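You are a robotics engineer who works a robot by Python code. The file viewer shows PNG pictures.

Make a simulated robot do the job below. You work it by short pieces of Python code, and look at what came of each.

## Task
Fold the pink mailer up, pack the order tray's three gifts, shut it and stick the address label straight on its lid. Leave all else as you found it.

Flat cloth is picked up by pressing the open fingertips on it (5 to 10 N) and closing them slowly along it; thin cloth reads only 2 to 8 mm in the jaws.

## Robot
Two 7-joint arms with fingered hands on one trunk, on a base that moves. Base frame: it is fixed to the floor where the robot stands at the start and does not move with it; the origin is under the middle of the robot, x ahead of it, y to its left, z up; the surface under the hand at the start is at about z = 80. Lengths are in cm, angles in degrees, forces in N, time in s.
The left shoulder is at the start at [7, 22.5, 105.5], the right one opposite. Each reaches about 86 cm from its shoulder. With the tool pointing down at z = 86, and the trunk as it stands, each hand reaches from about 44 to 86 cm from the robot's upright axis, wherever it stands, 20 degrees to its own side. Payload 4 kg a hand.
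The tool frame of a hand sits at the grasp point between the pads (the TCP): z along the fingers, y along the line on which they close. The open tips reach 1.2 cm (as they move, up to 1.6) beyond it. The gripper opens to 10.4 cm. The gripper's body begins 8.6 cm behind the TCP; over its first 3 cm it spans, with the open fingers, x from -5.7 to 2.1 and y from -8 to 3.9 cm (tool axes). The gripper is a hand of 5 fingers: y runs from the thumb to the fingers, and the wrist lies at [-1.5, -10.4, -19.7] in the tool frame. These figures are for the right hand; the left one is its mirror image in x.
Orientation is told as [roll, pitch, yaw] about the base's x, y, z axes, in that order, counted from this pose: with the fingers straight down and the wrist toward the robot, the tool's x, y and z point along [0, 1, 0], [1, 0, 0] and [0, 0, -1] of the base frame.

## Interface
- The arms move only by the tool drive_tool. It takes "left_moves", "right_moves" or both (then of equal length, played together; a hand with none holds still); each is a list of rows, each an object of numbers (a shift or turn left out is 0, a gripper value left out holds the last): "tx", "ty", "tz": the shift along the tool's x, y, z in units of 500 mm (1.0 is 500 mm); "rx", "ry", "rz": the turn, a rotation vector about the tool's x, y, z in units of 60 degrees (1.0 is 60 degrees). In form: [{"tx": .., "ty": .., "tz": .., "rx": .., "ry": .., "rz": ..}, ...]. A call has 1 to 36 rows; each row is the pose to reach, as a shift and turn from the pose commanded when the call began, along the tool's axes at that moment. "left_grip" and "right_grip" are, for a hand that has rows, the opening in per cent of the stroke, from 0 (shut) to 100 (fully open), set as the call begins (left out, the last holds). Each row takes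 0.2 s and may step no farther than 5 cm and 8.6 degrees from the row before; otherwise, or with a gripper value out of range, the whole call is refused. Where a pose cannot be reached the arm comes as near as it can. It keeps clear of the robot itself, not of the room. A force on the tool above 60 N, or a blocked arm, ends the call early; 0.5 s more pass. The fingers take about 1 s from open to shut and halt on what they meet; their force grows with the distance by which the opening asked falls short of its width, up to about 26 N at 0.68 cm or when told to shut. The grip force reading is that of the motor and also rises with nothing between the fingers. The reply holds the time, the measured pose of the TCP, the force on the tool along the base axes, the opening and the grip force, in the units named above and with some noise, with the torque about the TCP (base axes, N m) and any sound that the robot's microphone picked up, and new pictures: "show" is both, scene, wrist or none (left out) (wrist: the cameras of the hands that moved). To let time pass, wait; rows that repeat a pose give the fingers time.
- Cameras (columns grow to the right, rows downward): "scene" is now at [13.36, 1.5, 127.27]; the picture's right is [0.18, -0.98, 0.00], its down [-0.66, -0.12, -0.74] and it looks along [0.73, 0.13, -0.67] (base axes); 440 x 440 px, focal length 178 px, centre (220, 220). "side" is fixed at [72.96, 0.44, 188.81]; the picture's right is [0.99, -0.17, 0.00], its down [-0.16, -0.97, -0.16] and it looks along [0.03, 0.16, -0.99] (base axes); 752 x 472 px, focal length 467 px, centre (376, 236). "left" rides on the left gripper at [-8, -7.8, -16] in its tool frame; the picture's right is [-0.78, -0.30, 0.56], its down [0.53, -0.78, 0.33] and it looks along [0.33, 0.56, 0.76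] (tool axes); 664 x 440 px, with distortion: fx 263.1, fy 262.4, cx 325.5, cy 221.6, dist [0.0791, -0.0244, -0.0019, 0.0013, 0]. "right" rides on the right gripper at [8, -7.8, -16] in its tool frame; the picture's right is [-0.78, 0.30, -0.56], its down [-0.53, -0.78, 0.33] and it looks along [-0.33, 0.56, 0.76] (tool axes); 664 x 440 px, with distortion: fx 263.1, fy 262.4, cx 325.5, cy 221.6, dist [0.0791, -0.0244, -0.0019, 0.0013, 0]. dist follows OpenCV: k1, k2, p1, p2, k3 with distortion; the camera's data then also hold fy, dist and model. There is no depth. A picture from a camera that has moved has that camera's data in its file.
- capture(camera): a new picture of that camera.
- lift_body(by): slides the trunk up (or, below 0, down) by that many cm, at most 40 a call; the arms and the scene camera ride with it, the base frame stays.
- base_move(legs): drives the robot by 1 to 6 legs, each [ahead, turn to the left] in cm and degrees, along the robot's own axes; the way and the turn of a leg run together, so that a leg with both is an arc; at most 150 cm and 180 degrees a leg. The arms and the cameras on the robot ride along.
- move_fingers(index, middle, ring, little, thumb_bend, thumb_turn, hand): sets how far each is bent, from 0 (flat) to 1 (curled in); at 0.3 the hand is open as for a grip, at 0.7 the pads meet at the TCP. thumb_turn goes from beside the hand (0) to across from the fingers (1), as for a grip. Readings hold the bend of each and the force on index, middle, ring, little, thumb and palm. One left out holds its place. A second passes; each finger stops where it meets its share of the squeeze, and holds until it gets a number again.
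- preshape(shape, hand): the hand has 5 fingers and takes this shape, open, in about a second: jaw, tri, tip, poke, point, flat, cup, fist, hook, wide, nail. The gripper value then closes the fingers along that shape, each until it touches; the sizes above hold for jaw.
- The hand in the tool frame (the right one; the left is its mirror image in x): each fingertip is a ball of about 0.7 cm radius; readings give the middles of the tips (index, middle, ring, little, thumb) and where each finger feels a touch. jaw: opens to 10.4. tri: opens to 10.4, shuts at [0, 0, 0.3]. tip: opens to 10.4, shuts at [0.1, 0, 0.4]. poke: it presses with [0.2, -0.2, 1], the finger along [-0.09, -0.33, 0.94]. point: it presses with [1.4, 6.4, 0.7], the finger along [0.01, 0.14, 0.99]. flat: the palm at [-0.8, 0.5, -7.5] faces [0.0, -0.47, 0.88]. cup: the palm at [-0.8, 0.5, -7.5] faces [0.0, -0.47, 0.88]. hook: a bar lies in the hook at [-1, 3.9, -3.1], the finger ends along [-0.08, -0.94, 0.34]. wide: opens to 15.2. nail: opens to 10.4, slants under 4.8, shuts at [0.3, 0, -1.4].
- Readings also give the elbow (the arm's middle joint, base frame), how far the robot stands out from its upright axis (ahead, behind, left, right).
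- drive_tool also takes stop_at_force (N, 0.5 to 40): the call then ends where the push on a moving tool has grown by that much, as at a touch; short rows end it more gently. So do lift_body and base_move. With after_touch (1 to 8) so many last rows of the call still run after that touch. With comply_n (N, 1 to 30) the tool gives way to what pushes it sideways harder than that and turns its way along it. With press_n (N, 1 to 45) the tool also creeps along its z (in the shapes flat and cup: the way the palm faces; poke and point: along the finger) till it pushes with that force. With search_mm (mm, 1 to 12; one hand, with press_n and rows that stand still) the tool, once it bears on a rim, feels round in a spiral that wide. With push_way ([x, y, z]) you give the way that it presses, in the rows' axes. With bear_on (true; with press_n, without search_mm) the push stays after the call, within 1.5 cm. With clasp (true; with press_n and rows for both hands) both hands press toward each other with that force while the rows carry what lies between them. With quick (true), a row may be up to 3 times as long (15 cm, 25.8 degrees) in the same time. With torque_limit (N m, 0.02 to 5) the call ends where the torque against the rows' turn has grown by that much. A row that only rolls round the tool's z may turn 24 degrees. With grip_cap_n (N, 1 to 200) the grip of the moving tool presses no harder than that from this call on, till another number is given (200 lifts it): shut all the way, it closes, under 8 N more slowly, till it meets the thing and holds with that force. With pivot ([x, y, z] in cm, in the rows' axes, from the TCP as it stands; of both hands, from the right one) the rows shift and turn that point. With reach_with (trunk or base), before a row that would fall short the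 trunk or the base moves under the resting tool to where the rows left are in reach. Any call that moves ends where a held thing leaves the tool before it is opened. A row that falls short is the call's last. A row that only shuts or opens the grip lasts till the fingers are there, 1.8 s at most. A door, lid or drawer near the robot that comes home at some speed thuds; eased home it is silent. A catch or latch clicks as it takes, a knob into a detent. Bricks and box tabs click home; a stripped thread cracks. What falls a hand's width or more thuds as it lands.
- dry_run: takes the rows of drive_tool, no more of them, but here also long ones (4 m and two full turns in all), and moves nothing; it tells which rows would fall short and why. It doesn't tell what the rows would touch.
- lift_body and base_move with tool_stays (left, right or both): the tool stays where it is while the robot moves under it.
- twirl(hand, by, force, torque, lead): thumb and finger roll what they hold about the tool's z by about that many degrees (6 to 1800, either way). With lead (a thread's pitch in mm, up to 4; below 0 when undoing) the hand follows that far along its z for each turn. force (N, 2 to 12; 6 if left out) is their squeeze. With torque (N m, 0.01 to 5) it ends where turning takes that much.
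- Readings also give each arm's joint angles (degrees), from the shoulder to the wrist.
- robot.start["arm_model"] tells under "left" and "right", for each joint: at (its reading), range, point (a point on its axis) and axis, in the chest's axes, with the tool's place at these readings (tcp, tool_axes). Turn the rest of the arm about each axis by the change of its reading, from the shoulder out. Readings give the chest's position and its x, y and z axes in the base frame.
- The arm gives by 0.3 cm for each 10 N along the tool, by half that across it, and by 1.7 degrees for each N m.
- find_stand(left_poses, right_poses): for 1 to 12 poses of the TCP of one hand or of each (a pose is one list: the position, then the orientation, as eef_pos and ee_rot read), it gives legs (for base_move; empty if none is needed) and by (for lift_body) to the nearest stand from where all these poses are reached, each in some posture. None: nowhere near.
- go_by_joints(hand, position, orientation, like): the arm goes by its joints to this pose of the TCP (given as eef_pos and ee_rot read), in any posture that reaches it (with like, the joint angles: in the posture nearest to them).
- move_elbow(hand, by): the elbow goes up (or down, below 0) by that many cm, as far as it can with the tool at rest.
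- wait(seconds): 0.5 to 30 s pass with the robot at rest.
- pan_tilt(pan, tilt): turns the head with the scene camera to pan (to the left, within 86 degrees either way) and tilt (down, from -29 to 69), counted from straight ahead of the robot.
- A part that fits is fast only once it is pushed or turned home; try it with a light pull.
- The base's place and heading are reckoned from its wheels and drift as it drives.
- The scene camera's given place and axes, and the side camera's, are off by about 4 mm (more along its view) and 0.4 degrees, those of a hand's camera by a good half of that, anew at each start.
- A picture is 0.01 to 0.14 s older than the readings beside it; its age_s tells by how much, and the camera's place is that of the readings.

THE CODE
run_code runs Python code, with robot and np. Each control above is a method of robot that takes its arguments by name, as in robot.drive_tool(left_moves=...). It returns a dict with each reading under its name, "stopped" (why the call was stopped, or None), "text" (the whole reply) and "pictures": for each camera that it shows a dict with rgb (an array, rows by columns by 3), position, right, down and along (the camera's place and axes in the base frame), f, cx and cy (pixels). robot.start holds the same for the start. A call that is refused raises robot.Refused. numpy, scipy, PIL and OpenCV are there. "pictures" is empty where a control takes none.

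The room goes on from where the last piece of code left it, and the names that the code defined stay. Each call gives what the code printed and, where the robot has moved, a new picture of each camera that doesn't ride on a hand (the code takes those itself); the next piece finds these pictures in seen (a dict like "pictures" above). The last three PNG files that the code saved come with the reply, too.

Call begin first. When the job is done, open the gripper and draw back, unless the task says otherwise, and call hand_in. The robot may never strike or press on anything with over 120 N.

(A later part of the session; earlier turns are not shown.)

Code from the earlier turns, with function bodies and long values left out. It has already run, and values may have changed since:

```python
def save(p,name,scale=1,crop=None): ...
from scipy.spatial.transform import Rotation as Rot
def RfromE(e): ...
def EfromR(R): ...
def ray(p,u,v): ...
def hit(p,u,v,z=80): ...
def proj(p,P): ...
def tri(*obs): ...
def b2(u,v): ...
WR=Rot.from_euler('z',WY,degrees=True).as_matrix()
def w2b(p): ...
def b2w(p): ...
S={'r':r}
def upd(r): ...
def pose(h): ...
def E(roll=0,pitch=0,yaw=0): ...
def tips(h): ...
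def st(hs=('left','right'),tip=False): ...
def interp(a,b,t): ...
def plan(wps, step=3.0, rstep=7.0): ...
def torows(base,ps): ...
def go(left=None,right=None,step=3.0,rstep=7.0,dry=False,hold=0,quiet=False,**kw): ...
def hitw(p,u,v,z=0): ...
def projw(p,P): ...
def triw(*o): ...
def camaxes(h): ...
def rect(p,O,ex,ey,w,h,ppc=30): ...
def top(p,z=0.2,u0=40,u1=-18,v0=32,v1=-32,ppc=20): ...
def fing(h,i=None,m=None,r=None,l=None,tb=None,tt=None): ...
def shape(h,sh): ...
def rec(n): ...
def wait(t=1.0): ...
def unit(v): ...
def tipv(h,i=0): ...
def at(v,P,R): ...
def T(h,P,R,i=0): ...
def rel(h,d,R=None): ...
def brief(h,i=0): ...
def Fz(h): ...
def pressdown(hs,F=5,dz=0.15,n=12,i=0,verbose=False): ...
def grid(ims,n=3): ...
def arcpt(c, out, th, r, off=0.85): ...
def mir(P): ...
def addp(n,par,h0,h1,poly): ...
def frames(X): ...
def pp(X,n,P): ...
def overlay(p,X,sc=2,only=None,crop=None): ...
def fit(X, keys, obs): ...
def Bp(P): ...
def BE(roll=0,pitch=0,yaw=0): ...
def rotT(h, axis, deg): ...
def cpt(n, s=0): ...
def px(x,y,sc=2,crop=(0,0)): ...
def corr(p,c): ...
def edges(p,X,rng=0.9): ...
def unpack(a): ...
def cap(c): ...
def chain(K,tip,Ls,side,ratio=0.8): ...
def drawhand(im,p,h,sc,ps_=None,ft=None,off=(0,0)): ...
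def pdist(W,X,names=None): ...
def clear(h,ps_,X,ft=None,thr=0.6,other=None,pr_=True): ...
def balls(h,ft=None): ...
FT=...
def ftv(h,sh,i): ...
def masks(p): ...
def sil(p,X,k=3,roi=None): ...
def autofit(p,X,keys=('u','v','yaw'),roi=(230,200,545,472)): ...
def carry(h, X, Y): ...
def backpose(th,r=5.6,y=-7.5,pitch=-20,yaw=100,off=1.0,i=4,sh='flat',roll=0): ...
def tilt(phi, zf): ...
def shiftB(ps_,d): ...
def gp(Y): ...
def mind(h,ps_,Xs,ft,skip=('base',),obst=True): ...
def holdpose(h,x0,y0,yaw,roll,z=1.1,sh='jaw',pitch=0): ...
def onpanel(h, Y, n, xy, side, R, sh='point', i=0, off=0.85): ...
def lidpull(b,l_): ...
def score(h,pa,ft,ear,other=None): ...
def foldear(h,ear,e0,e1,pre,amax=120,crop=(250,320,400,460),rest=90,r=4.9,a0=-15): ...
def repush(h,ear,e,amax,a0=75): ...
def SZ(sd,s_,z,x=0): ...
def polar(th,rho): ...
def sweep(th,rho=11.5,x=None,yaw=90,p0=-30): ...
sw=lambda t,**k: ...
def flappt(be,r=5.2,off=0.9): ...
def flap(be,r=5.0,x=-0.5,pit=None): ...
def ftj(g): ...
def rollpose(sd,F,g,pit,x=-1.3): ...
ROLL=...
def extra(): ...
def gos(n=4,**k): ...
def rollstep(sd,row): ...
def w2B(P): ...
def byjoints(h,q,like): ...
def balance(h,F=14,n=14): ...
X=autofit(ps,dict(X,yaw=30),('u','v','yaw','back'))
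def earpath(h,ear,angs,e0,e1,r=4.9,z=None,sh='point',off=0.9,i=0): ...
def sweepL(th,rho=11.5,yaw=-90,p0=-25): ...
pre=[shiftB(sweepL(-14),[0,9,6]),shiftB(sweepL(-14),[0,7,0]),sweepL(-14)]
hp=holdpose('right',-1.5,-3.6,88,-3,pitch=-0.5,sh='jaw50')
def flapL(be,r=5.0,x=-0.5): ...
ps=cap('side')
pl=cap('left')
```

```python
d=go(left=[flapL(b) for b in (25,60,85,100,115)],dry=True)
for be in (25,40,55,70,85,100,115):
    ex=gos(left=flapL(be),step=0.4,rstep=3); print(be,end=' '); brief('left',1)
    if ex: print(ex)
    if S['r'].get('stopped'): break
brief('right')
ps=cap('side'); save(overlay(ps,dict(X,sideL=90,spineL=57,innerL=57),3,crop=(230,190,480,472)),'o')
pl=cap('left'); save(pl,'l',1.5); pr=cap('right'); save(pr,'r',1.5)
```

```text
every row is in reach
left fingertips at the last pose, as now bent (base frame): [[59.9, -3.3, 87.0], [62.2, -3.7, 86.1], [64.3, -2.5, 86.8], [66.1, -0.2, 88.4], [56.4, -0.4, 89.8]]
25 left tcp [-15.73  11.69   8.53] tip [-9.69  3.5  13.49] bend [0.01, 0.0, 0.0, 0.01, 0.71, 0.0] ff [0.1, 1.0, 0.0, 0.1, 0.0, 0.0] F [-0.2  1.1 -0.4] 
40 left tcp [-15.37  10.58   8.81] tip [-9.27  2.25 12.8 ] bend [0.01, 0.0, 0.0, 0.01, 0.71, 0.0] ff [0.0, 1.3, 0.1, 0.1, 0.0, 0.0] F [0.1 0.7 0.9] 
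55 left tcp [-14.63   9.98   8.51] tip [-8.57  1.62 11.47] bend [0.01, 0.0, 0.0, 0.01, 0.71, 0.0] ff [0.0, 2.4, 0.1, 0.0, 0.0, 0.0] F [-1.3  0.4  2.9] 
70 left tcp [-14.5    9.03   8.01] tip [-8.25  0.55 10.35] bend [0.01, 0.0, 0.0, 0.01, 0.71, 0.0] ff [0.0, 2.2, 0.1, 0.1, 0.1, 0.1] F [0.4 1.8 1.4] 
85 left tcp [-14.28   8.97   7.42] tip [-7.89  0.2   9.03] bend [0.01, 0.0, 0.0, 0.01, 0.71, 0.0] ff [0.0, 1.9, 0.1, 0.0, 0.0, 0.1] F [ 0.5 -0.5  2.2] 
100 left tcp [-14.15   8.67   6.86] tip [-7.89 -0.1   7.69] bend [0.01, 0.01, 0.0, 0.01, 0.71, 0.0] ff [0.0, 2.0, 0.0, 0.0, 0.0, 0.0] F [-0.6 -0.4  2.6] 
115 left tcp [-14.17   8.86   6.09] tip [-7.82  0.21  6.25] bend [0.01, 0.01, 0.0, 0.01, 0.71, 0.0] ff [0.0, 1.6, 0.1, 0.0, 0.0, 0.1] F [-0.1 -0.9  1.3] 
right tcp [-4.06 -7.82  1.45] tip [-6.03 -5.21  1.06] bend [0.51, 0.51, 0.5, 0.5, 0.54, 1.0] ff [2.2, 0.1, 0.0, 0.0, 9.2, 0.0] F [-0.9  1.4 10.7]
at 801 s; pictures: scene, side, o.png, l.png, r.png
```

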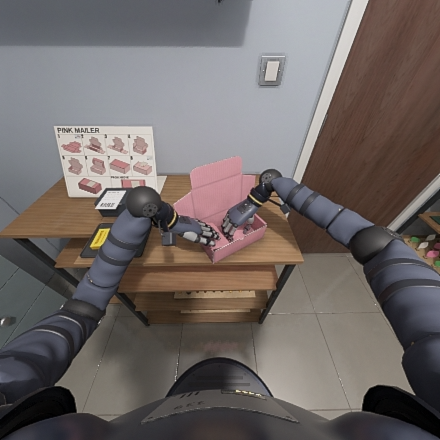

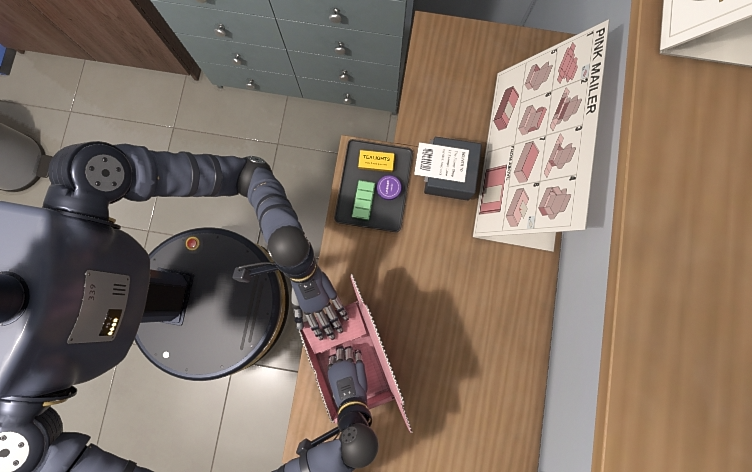

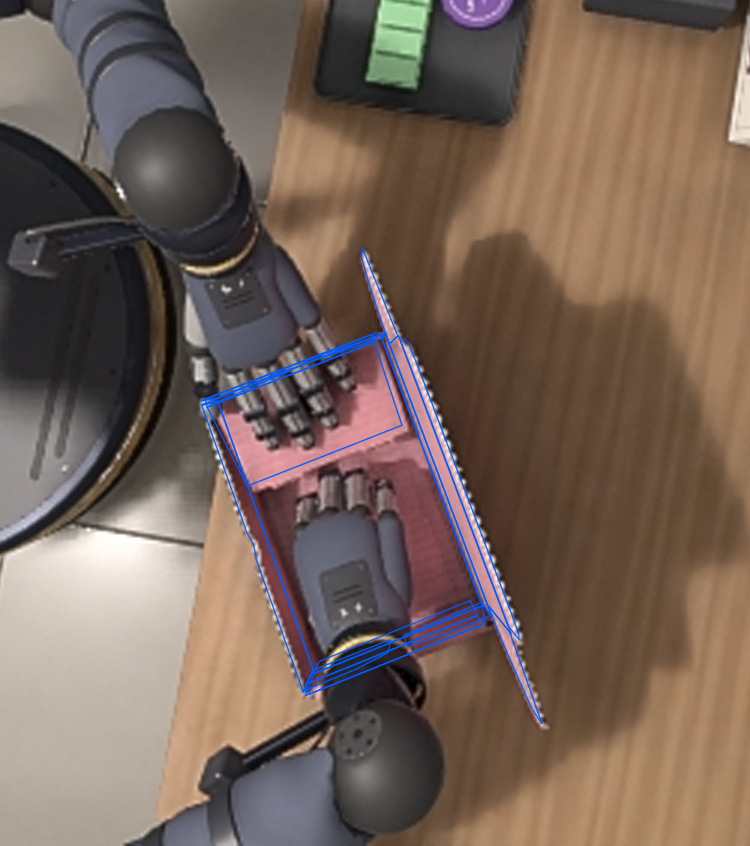

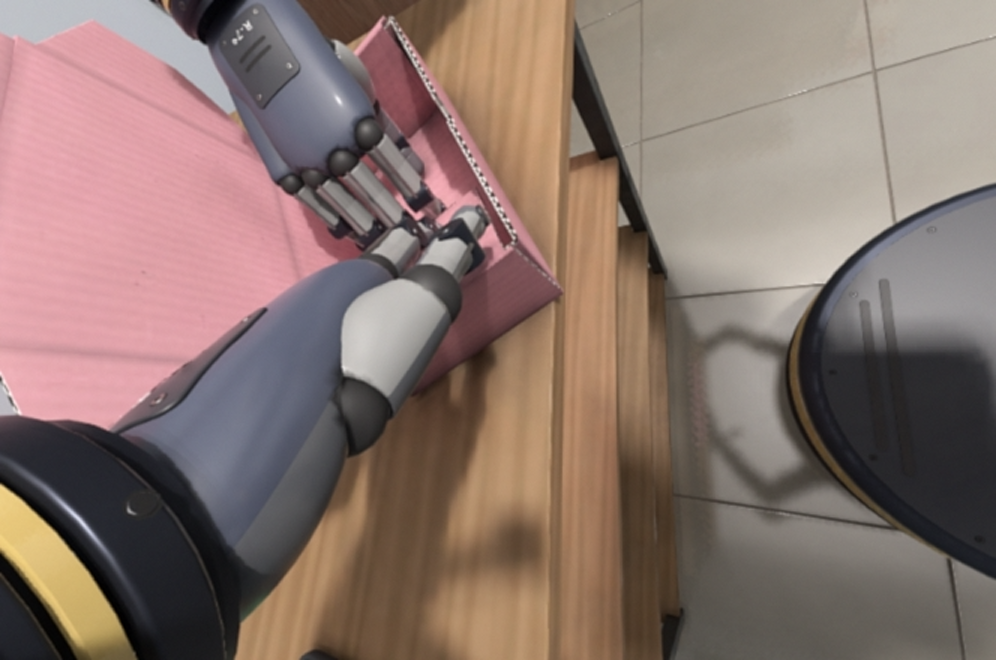

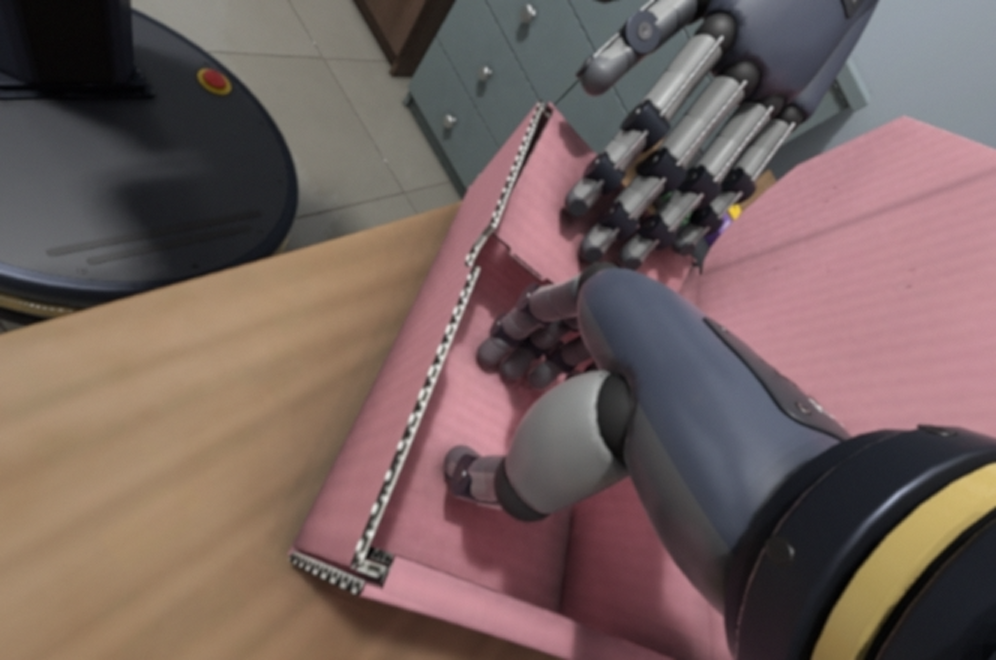

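```python
ex=gos(left=[flapL(b) for b in (100,85,70,55,40)],step=0.6,rstep=3); brief('left',1); print(ex)
up=shiftB(flapL(40),[0,4,4.5])
ex=gos(left=[shiftB(flapL(40),[0,1,2.5]),up],step=0.8); print(ex)
p0=shiftB(rollpose('L',*ROLL[0][:3]),[0,4,2])
Y=dict(X,sideL=66,spineL=35,innerL=35)
for t in np.linspace(0,1,6): clear('left',interp(up,p0,t),Y,FT['flat'],thr=1.5,other=(pose('right'),))
clear('left',p0,Y,FT['jaw'],thr=1.5)
ps=cap('side'); save(overlay(ps,Y,3,crop=(230,190,480,472)),'o')
pl=cap('left'); save(overlay(pl,Y,1.5),'l'); pr=cap('right'); save(overlay(pr,Y,1.5),'r')
```

```text
left tcp [-15.34  10.75   8.73] tip [-9.22  2.52 12.37] bend [0.01, 0.0, 0.0, 0.01, 0.71, 0.0] ff [0.0, 0.1, 0.0, 0.0, 0.0, 0.1] F [-0.2 -0.8 -0.6] 
[]
[]
clear
clear
clear
clear
clear
clear
clear
at 806 s; pictures: scene, side, o.png, l.png, r.png
```

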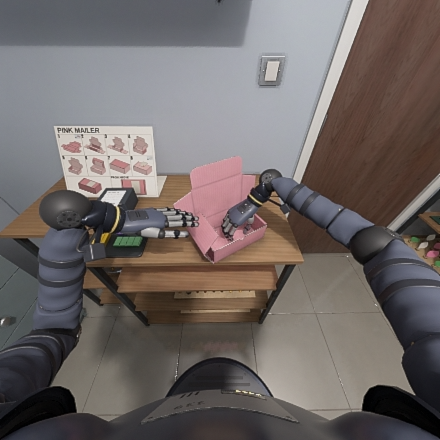

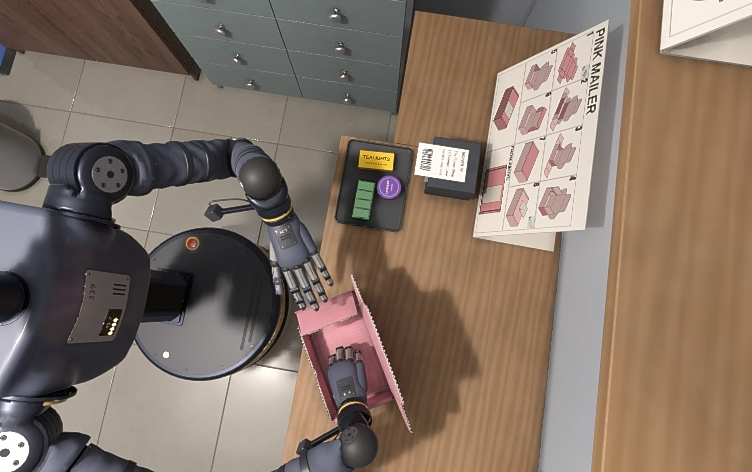

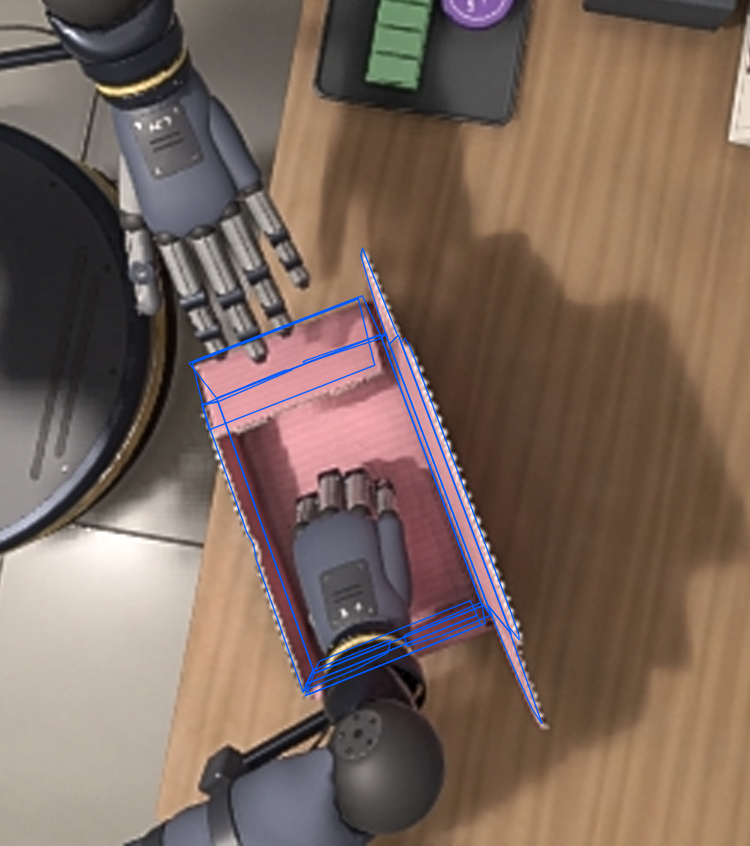

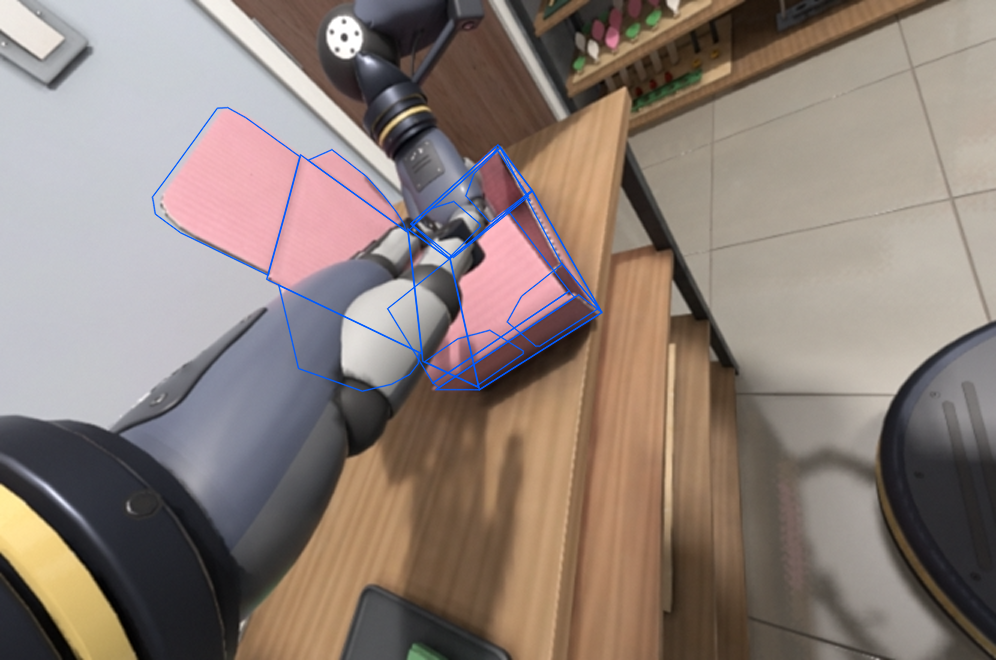

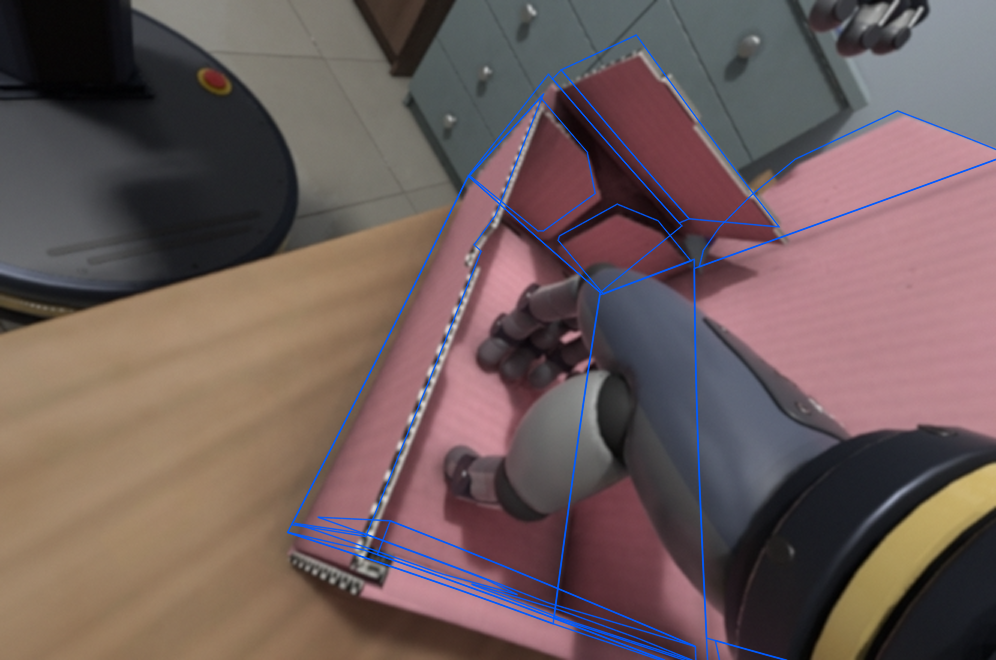

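```python
dd=Bp([0,-0.3,0])-Bp([0,0,0]); X['u']=round(X['u']+dd[0],2); X['v']=round(X['v']+dd[1],2)
p0=shiftB(rollpose('L',*ROLL[0][:3]),[0,4,2])
d=go(left=[p0]+[rollpose('L',*r[:3]) for r in ROLL],dry=True)
assert 'every row' in d['text']
gos(left=p0,step=1.5)
shape('left','jaw'); gos(left=(None,None),left_grip=70,grip_cap_n=12,hold=6)
balance('right',14)
gos(left=rollpose('L',*ROLL[0][:3]),step=0.8); brief('left',1)
for row in ROLL[1:5]:
    ex=gos(left=rollpose('L',*row[:3]),step=0.4,rstep=3); print(row[-1],end=' '); brief('left',1)
    if ex: print(ex)
brief('right')
Y=dict(X,sideL=88,spineL=50,innerL=50)
ps=cap('side'); save(overlay(ps,Y,3,crop=(230,190,480,472)),'o')
pl=cap('left'); save(pl,'l',1.5); pr=cap('right'); save(overlay(pr,Y,1.5),'r')
```

```text
every row is in reach
left fingertips at the last pose, as now bent (base frame): [[61.2, -8.9, 85.7], [63.7, -9.4, 85.2], [65.7, -8.1, 85.5], [67.4, -5.5, 86.7], [57.7, -5.6, 87.9]]
right tcp [-4.06 -7.8   1.45] tip [-6.11 -5.24  1.08] bend [0.51, 0.51, 0.5, 0.5, 0.53, 1.0] ff [5.6, 0.0, 0.1, 0.0, 7.4, 0.0] F [-1.3  1.7 12.8] 
left tcp [-13.67   8.8   11.6 ] tip [-10.63   5.8   12.72] bend [0.42, 0.42, 0.42, 0.43, 0.41, 0.99] ff [0.1, 0.0, 0.0, 0.0, 0.0, 0.0] F [ 0.  -0.6  0.3] 
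69 left tcp [-13.21   7.35  10.71] tip [-10.17   4.35  11.83] bend [0.42, 0.42, 0.42, 0.43, 0.41, 0.99] ff [0.1, 0.0, 0.1, 0.0, 0.0, 0.1] F [ 0.9 -0.3 -0.6] 
72 left tcp [-11.53   5.44  10.12] tip [-8.51  2.42 11.25] bend [0.42, 0.42, 0.42, 0.43, 0.41, 0.99] ff [0.0, 0.3, 0.1, 0.1, 0.0, 0.0] F [-0.1  0.4  0.7] 
82 left tcp [-10.93   3.75   8.45] tip [-7.89  0.76  9.59] bend [0.42, 0.42, 0.42, 0.43, 0.41, 0.99] ff [0.0, 0.7, 0.0, 0.0, 0.0, 0.1] F [-0.2  0.3  0.3] 
100 left tcp [-10.72   3.16   6.66] tip [-7.58 -0.    7.78] bend [0.42, 0.42, 0.42, 0.43, 0.41, 0.99] ff [0.0, 0.9, 0.0, 0.1, 0.1, 0.1] F [-1.   0.4  1.5] 
right tcp [-4.05 -7.8   1.45] tip [-6.11 -5.24  1.08] bend [0.51, 0.51, 0.5, 0.5, 0.53, 1.0] ff [5.7, 0.0, 0.0, 0.0, 7.2, 0.1] F [-0.   0.7 13.2]
at 820 s; pictures: scene, side, o.png, l.png, r.png
```

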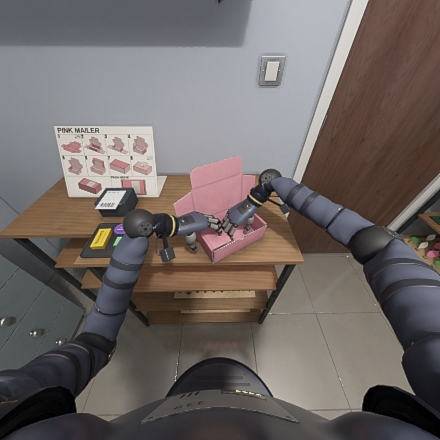

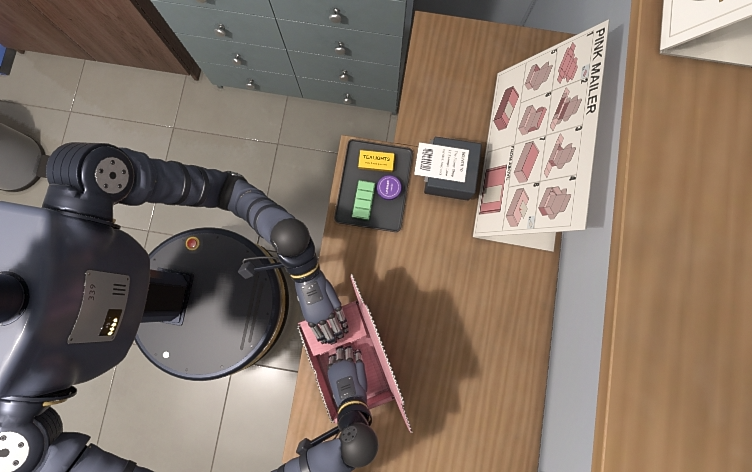

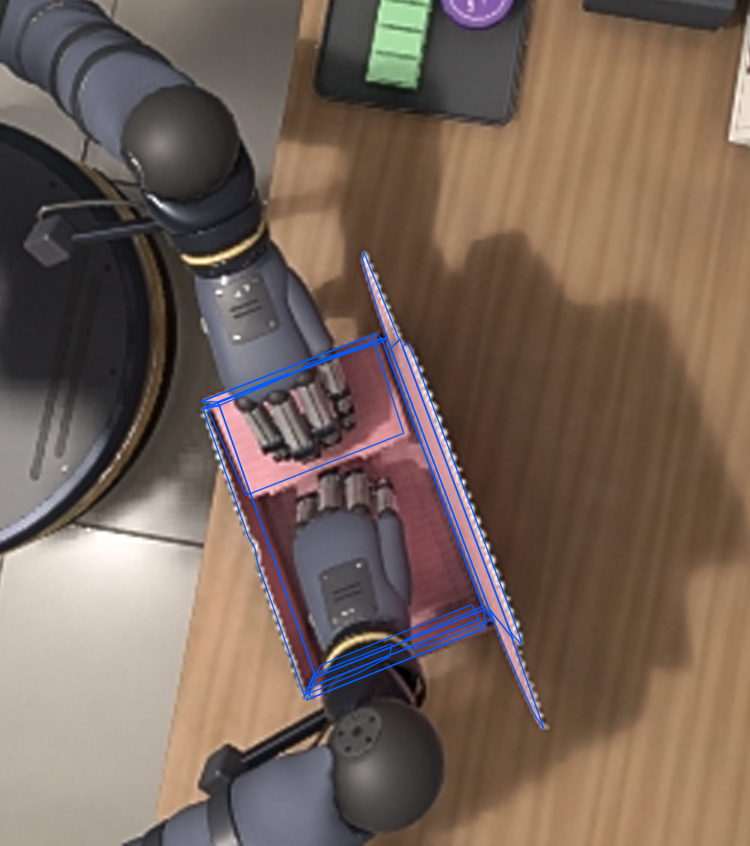

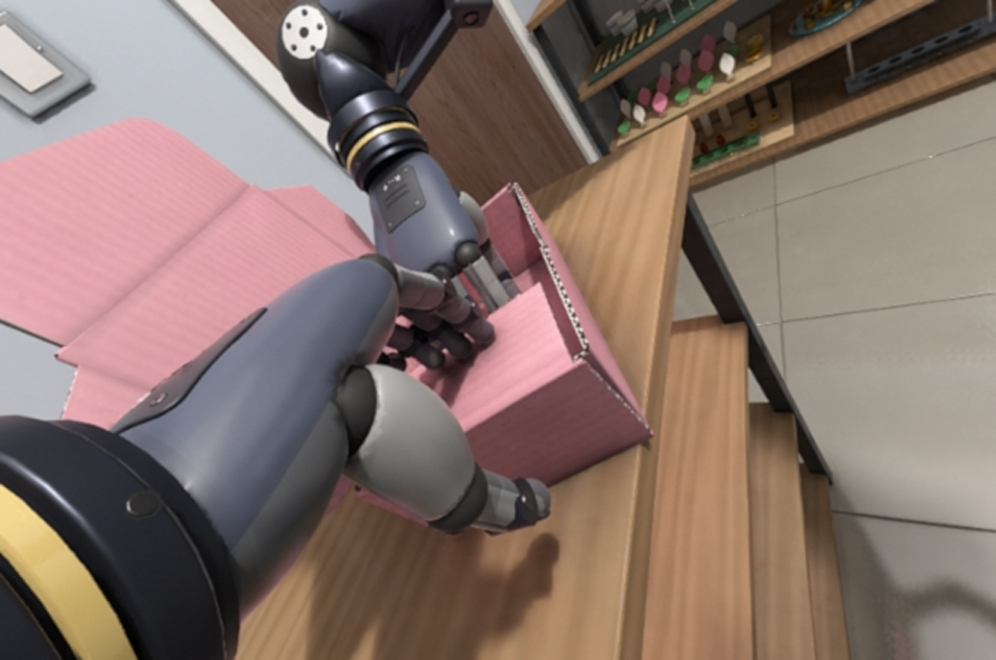

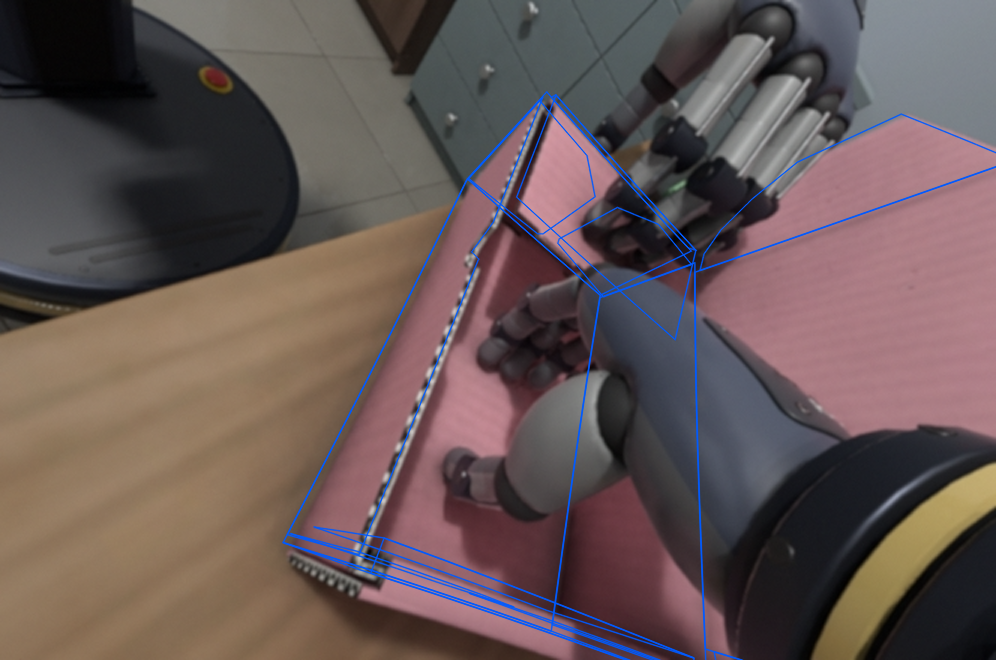

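```python
for row in ROLL[5:10]:
    rollstep('L',row)
brief('right'); print(w2B(tips('left')))
ps=cap('side'); save(ps,'o',3,crop=(230,190,480,472))
pl=cap('left'); save(pl,'l',1.5); pr=cap('right'); save(pr,'r',1.5)
```

```text
115 w 6.47 left tcp [-10.3    2.89   5.95] tip [-7.33 -0.    6.49] bend [0.46, 0.44, 0.45, 0.45, 0.45, 0.99] ff [0.1, 1.5, 0.0, 0.0, 0.1, 0.0] F [ 0.7 -1.5  1.7] 
127 w 5.42 left tcp [-10.29   2.92   5.31] tip [-7.6   0.42  5.45] bend [0.49, 0.49, 0.49, 0.49, 0.5, 1.0] ff [0.5, 1.7, 0.1, 0.0, 0.0, 0.0] F [ 1.6 -1.8  1.1] 
140 w 4.11 left tcp [-10.33   2.91   4.9 ] tip [-7.85  0.9   4.58] bend [0.54, 0.53, 0.55, 0.54, 0.55, 1.0] ff [0.8, 1.7, 0.0, 0.0, 0.0, 0.0] F [ 0.9 -1.5  0.6] 
152 w 3.41 left tcp [-10.41   2.99   4.14] tip [-8.13  1.47  3.74] bend [0.56, 0.57, 0.57, 0.57, 0.57, 1.0] ff [1.0, 0.8, 0.0, 0.0, 0.0, 0.0] F [ 0.4 -0.7  1.3] 
164 w 2.29 left tcp [-10.78   3.47   3.78] tip [-8.8   2.26  3.36] bend [0.6, 0.6, 0.61, 0.65, 0.62, 1.0] ff [2.7, 2.1, 0.6, 0.0, 3.6, 0.1] F [ 0.7 -1.5  1.3] 
right tcp [-4.05 -7.81  1.45] tip [-6.1  -5.25  1.08] bend [0.51, 0.51, 0.5, 0.5, 0.53, 1.0] ff [5.5, 0.0, 0.0, 0.0, 7.5, 0.1] F [-0.3  1.3 12.4] 
[[-2.04  8.04  3.36]
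 [-0.29  8.    3.36]
 [ 1.37  8.19  3.81]
 [ 2.86  8.45  4.94]
 [-1.49 11.42  3.56]]
at 834 s; pictures: scene, side, o.png, l.png, r.png
```

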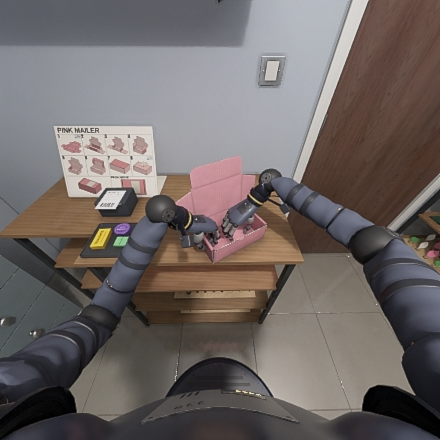

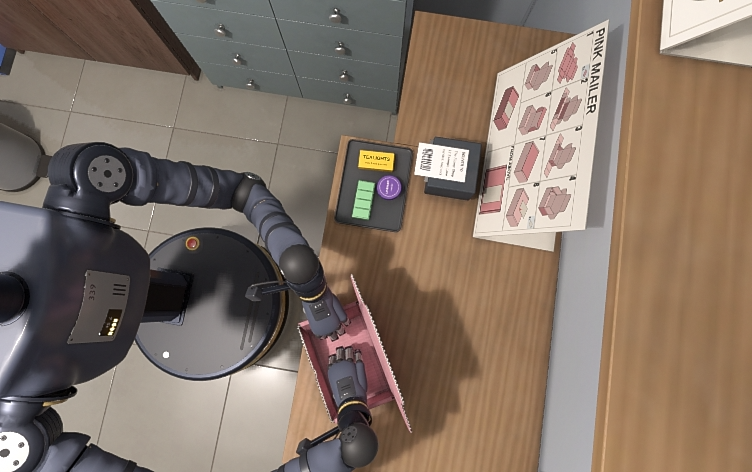

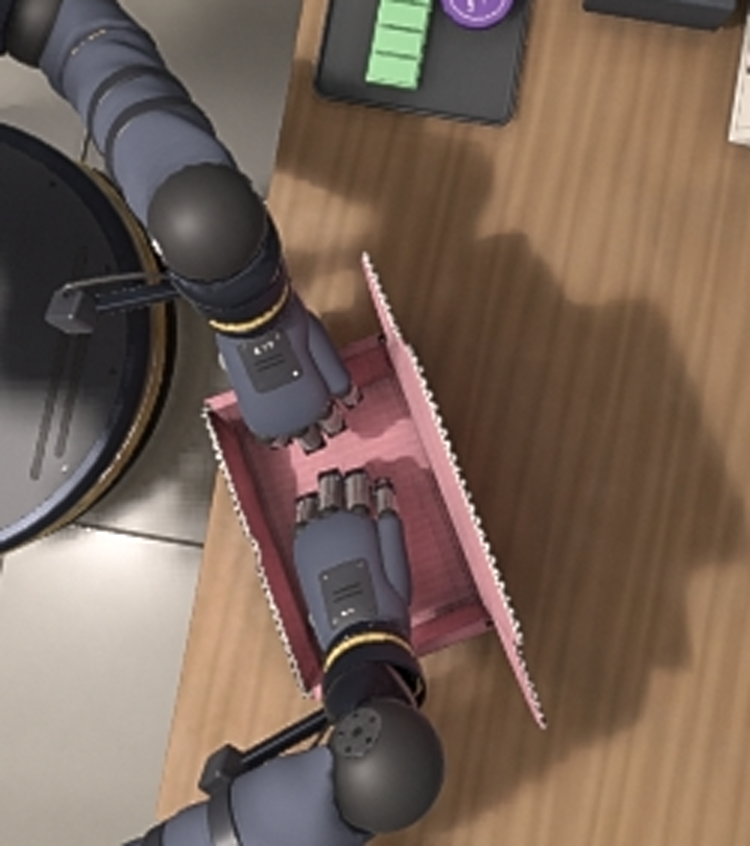

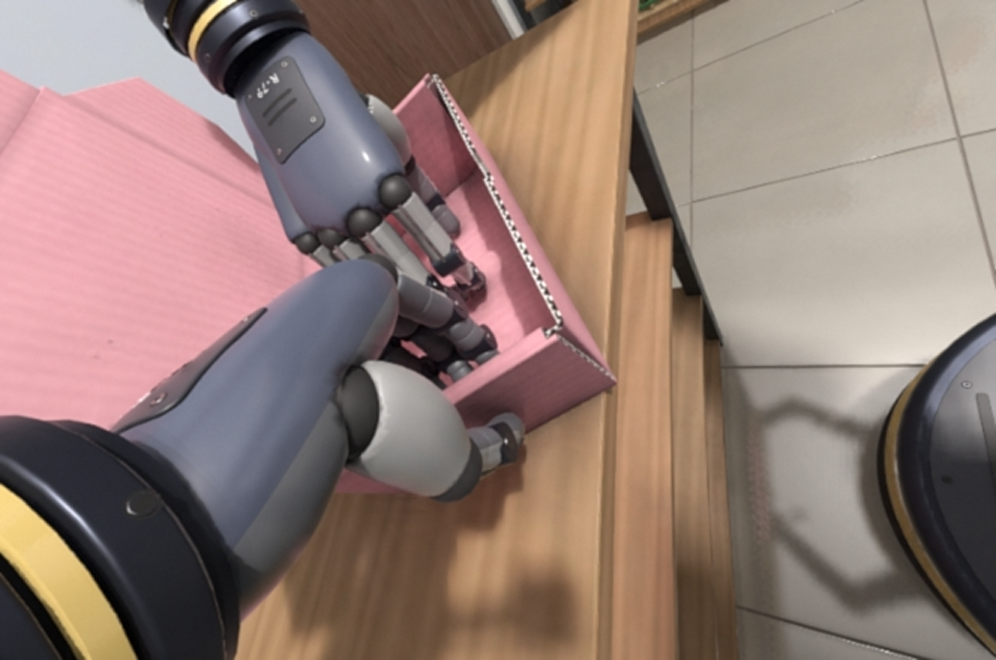

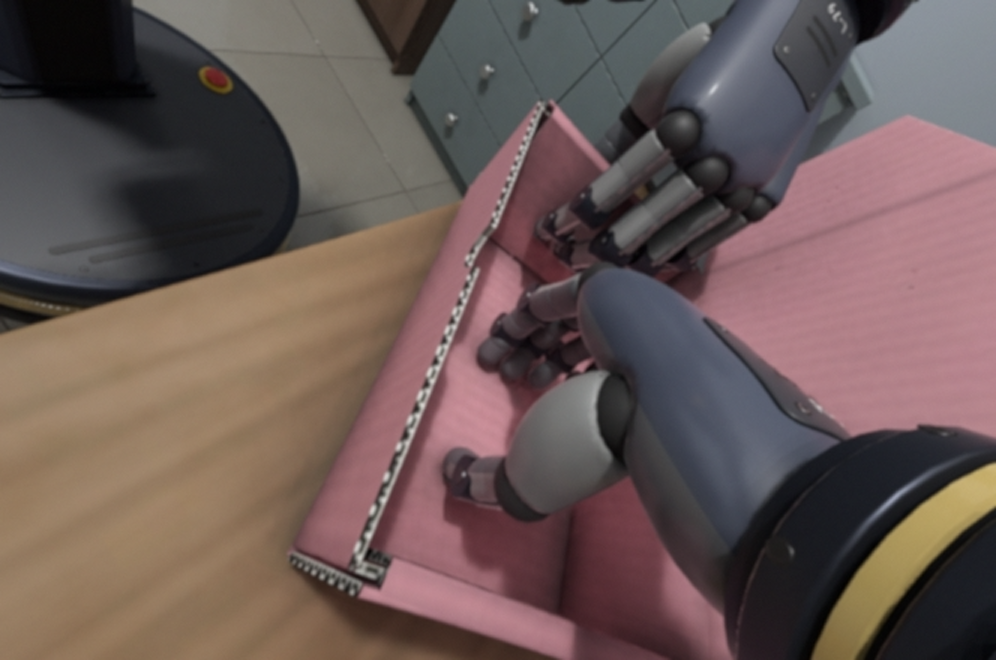

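```python
def Fb(h): return (Rot.from_euler('z',-X['yaw'],degrees=True).as_matrix()@(WR.T@np.array(S['r'][h+'_force']))).round(1)
def rep(h): print('w',S['r'][h+'_gripper_width'],'ff',S['r'][h+'_finger forces'],'Fb',Fb(h),'tcpB',w2B(pose(h)[0]),'tipsB',w2B(tips(h))[[0,1,4]].round(2).tolist())
print(gos(left=(None,None),left_grip=25,hold=3)); rep('left')
print(gos(left=(SZ('L',0.95,2.25,-0.9),BE(0,0,-90)),step=0.3,hold=1)); rep('left'); rep('right')
for c in (14,20,26):
    print(c,gos(left=(None,None),left_grip=0,grip_cap_n=c,hold=5)); rep('left')
    fy=Fb('left')[1]
    if abs(fy)>2:
        print(gos(left=shiftB(pose('left'),[0,np.clip(fy*0.06,-0.4,0.4),0]),step=0.2,hold=2)); rep('left')
rep('right')
pl=cap('left'); save(pl,'l',1.5); pr=cap('right'); save(pr,'r',1.5)
```

```text
[]
w 2.66 ff [0.7, 0.4, 0.5, 0.0, 0.1, 0.0] Fb [-0.7 -0.5  0.6] tcpB [-1.38 10.07  3.76] tipsB [[-1.93, 7.98, 3.29], [-0.26, 7.82, 3.41], [-1.47, 11.64, 3.58]]
[]
w 2.55 ff [2.6, 2.3, 0.6, 0.1, 2.2, 0.0] Fb [-2.5 -2.4  5.1] tcpB [-0.9   9.82  2.6 ] tipsB [[-1.46, 7.73, 2.13], [0.21, 7.56, 2.24], [-1.0, 11.57, 2.33]]
w 4.81 ff [5.5, 0.1, 0.0, 0.0, 6.8, 0.0] Fb [ 0.6  1.1 12.7] tcpB [-1.3  -3.1   1.45] tipsB [[-1.64, 0.19, 1.05], [-0.1, 0.01, 1.13], [-1.38, -5.99, 1.14]]
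14 []
w 2.39 ff [7.8, 4.0, 1.6, 0.1, 10.8, 0.0] Fb [-2.3 -2.5  4.7] tcpB [-0.89  9.84  2.57] tipsB [[-1.47, 7.9, 2.14], [0.17, 7.78, 2.19], [-0.93, 11.37, 2.4]]
[]
w 2.41 ff [7.4, 4.1, 1.3, 0.0, 12.2, 0.0] Fb [-2.6 -0.6  7.1] tcpB [-0.89  9.8   2.56] tipsB [[-1.47, 7.85, 2.13], [0.17, 7.74, 2.17], [-1.05, 11.42, 2.36]]
20 []
w 2.17 ff [9.5, 3.8, 1.9, 0.0, 17.1, 0.0] Fb [-1.6  1.6  6. ] tcpB [-0.88  9.82  2.5 ] tipsB [[-1.46, 8.01, 2.02], [0.25, 7.9, 2.3], [-0.94, 11.24, 2.27]]
26 []
w 1.71 ff [9.9, 3.4, 1.5, 0.0, 20.6, 0.0] Fb [-1.6  6.2  5. ] tcpB [-0.71 10.    2.36] tipsB [[-1.33, 8.63, 1.98], [0.37, 8.52, 2.14], [-0.88, 11.05, 2.28]]
['heard: click, click']
w 1.28 ff [10.6, 3.9, 2.0, 0.6, 20.9, 0.0] Fb [-0.6  4.4  1.6] tcpB [-0.82 10.2   2.29] tipsB [[-1.56, 9.0, 1.96], [0.26, 8.96, 2.0], [-0.82, 10.92, 2.3]]
w 4.78 ff [5.8, 0.2, 0.0, 0.0, 6.7, 0.1] Fb [ 0.9  0.3 13.9] tcpB [-1.27 -3.15  1.45] tipsB [[-1.58, -0.19, 1.11], [-0.07, -0.05, 1.12], [-1.47, -6.22, 1.18]]
at 843 s; pictures: scene, side, l.png, r.png
```

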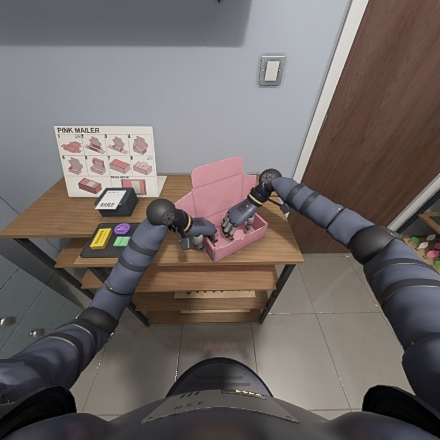

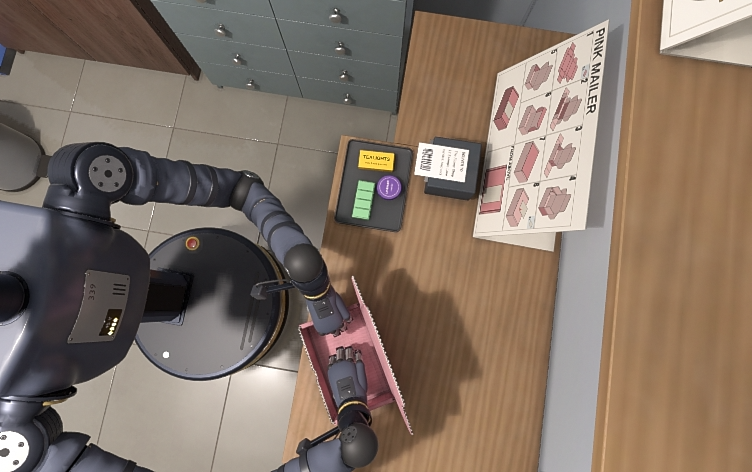

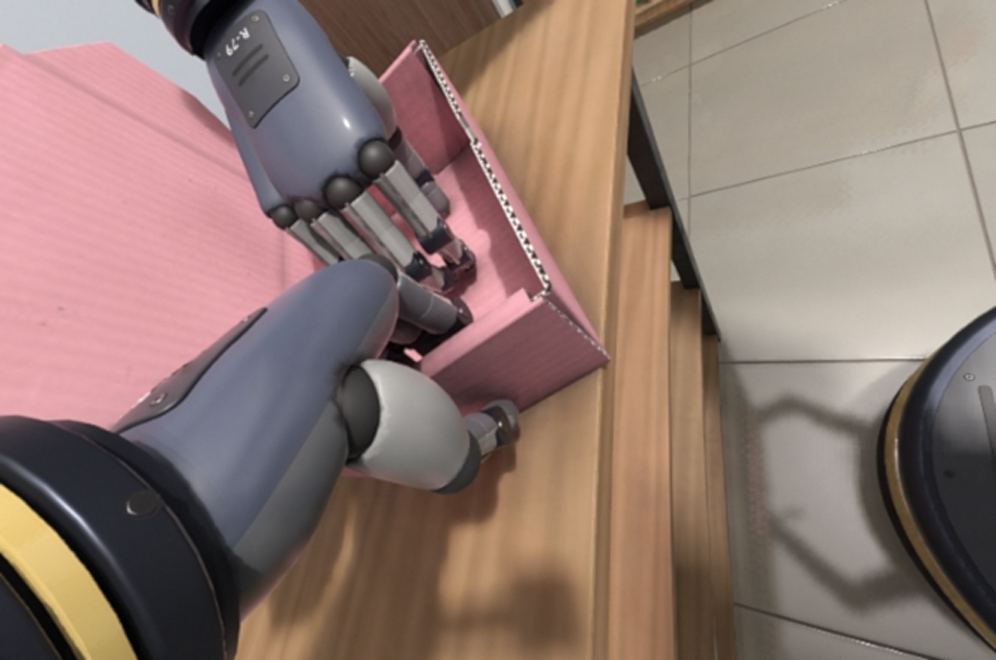

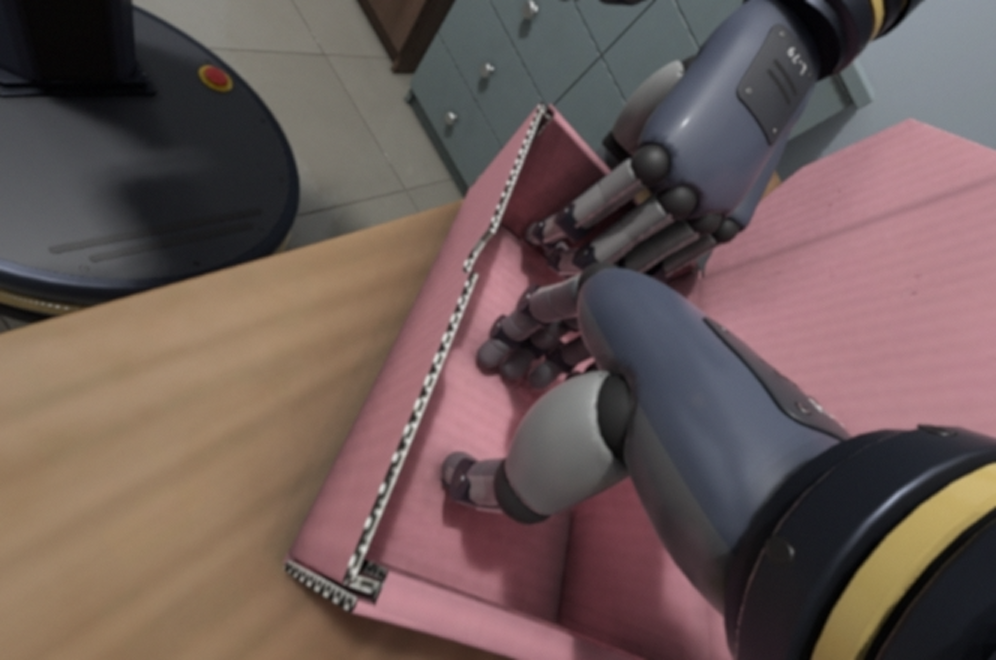

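```python
print(gos(left=(None,None),left_grip=0,hold=3)); rep('left')
print(gos(left=(None,None),left_grip=30,hold=5)); rep('left')
print(gos(left=[shiftB(pose('left'),[0,0,8]),shiftB(pose('left'),[-4,8,12])],step=1.0)); rep('left')
print(gos(right=[shiftB(pose('right'),[0,0.5,9]),shiftB(pose('right'),[-6,-6,14])],step=1.0)); st()
ps=cap('side'); X=autofit(ps,dict(X,sideL=90,spineL=90,innerL=90,earFL=90,earBL=90),('u','v','yaw','back')); save(overlay(ps,X,3,crop=(230,190,480,472)),'o')
pl=cap('left'); save(pl,'l',1.5); pr=cap('right'); save(pr,'r',1.5)
```

```text
['heard: click, click']
w 1.23 ff [10.1, 3.6, 2.6, 1.3, 20.2, 0.0] Fb [0.6 2.3 2.4] tcpB [-0.87 10.2   2.29] tipsB [[-1.32, 9.02, 2.05], [0.2, 8.96, 2.0], [-0.86, 10.92, 2.3]]
['heard: click, click']
w 3.0 ff [0.0, 0.1, 0.0, 0.1, 0.1, 0.0] Fb [ 1.3  0.1 -0.2] tcpB [-0.86 10.14  2.12] tipsB [[-1.35, 7.96, 1.69], [0.27, 7.85, 1.73], [-0.83, 12.4, 1.91]]
['left hand out of reach, approached as far as the arm can: row 15 (row 15: joint 6, 7 at its end (1 is at the shoulder); short by 1.2 cm and 0.0 degrees)']
w 3.0 ff [0.0, 0.0, 0.0, 0.1, 0.0, 0.0] Fb [ 0.5 -0.6  0.2] tcpB [-2.98 14.65 12.5 ] tipsB [[-3.49, 12.47, 12.09], [-1.87, 12.35, 12.13], [-2.94, 16.91, 12.27]]
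['stopped in row 4 (right hand): the held thing left the tool; the commanded pose is now the measured one']
  > right joints allow a turn about the tool's z of: [250.0, -100.0]
left p [-14.63   6.72  12.55] e [ -0.2  -0.1 -60.1] F [ 0.5  0.3 -0.1] w 3.0 gf 0.1 ff [0.1, 0.1, 0.0, 0.0, 0.0, 0.0] q [38, 10, -17, 123, -130, 115, 173] elb [-30.  27.   6.]
right p [ -6.17 -16.07  15.62] e [ -3.1   0.3 118.1] F [0.5 0.7 0.2] w 5.14 gf 0.1 ff [0.0, 0.0, 0.0, 0.0, 0.1, 0.1] q [79, 36, -62, 78, 112, -98, -74] elb [-26. -41.  26.]
{'u': -4.33, 'v': -4.77, 'yaw': 30.27, 'back': 84.93}
at 855 s; pictures: scene, side, o.png, l.png, r.png
```

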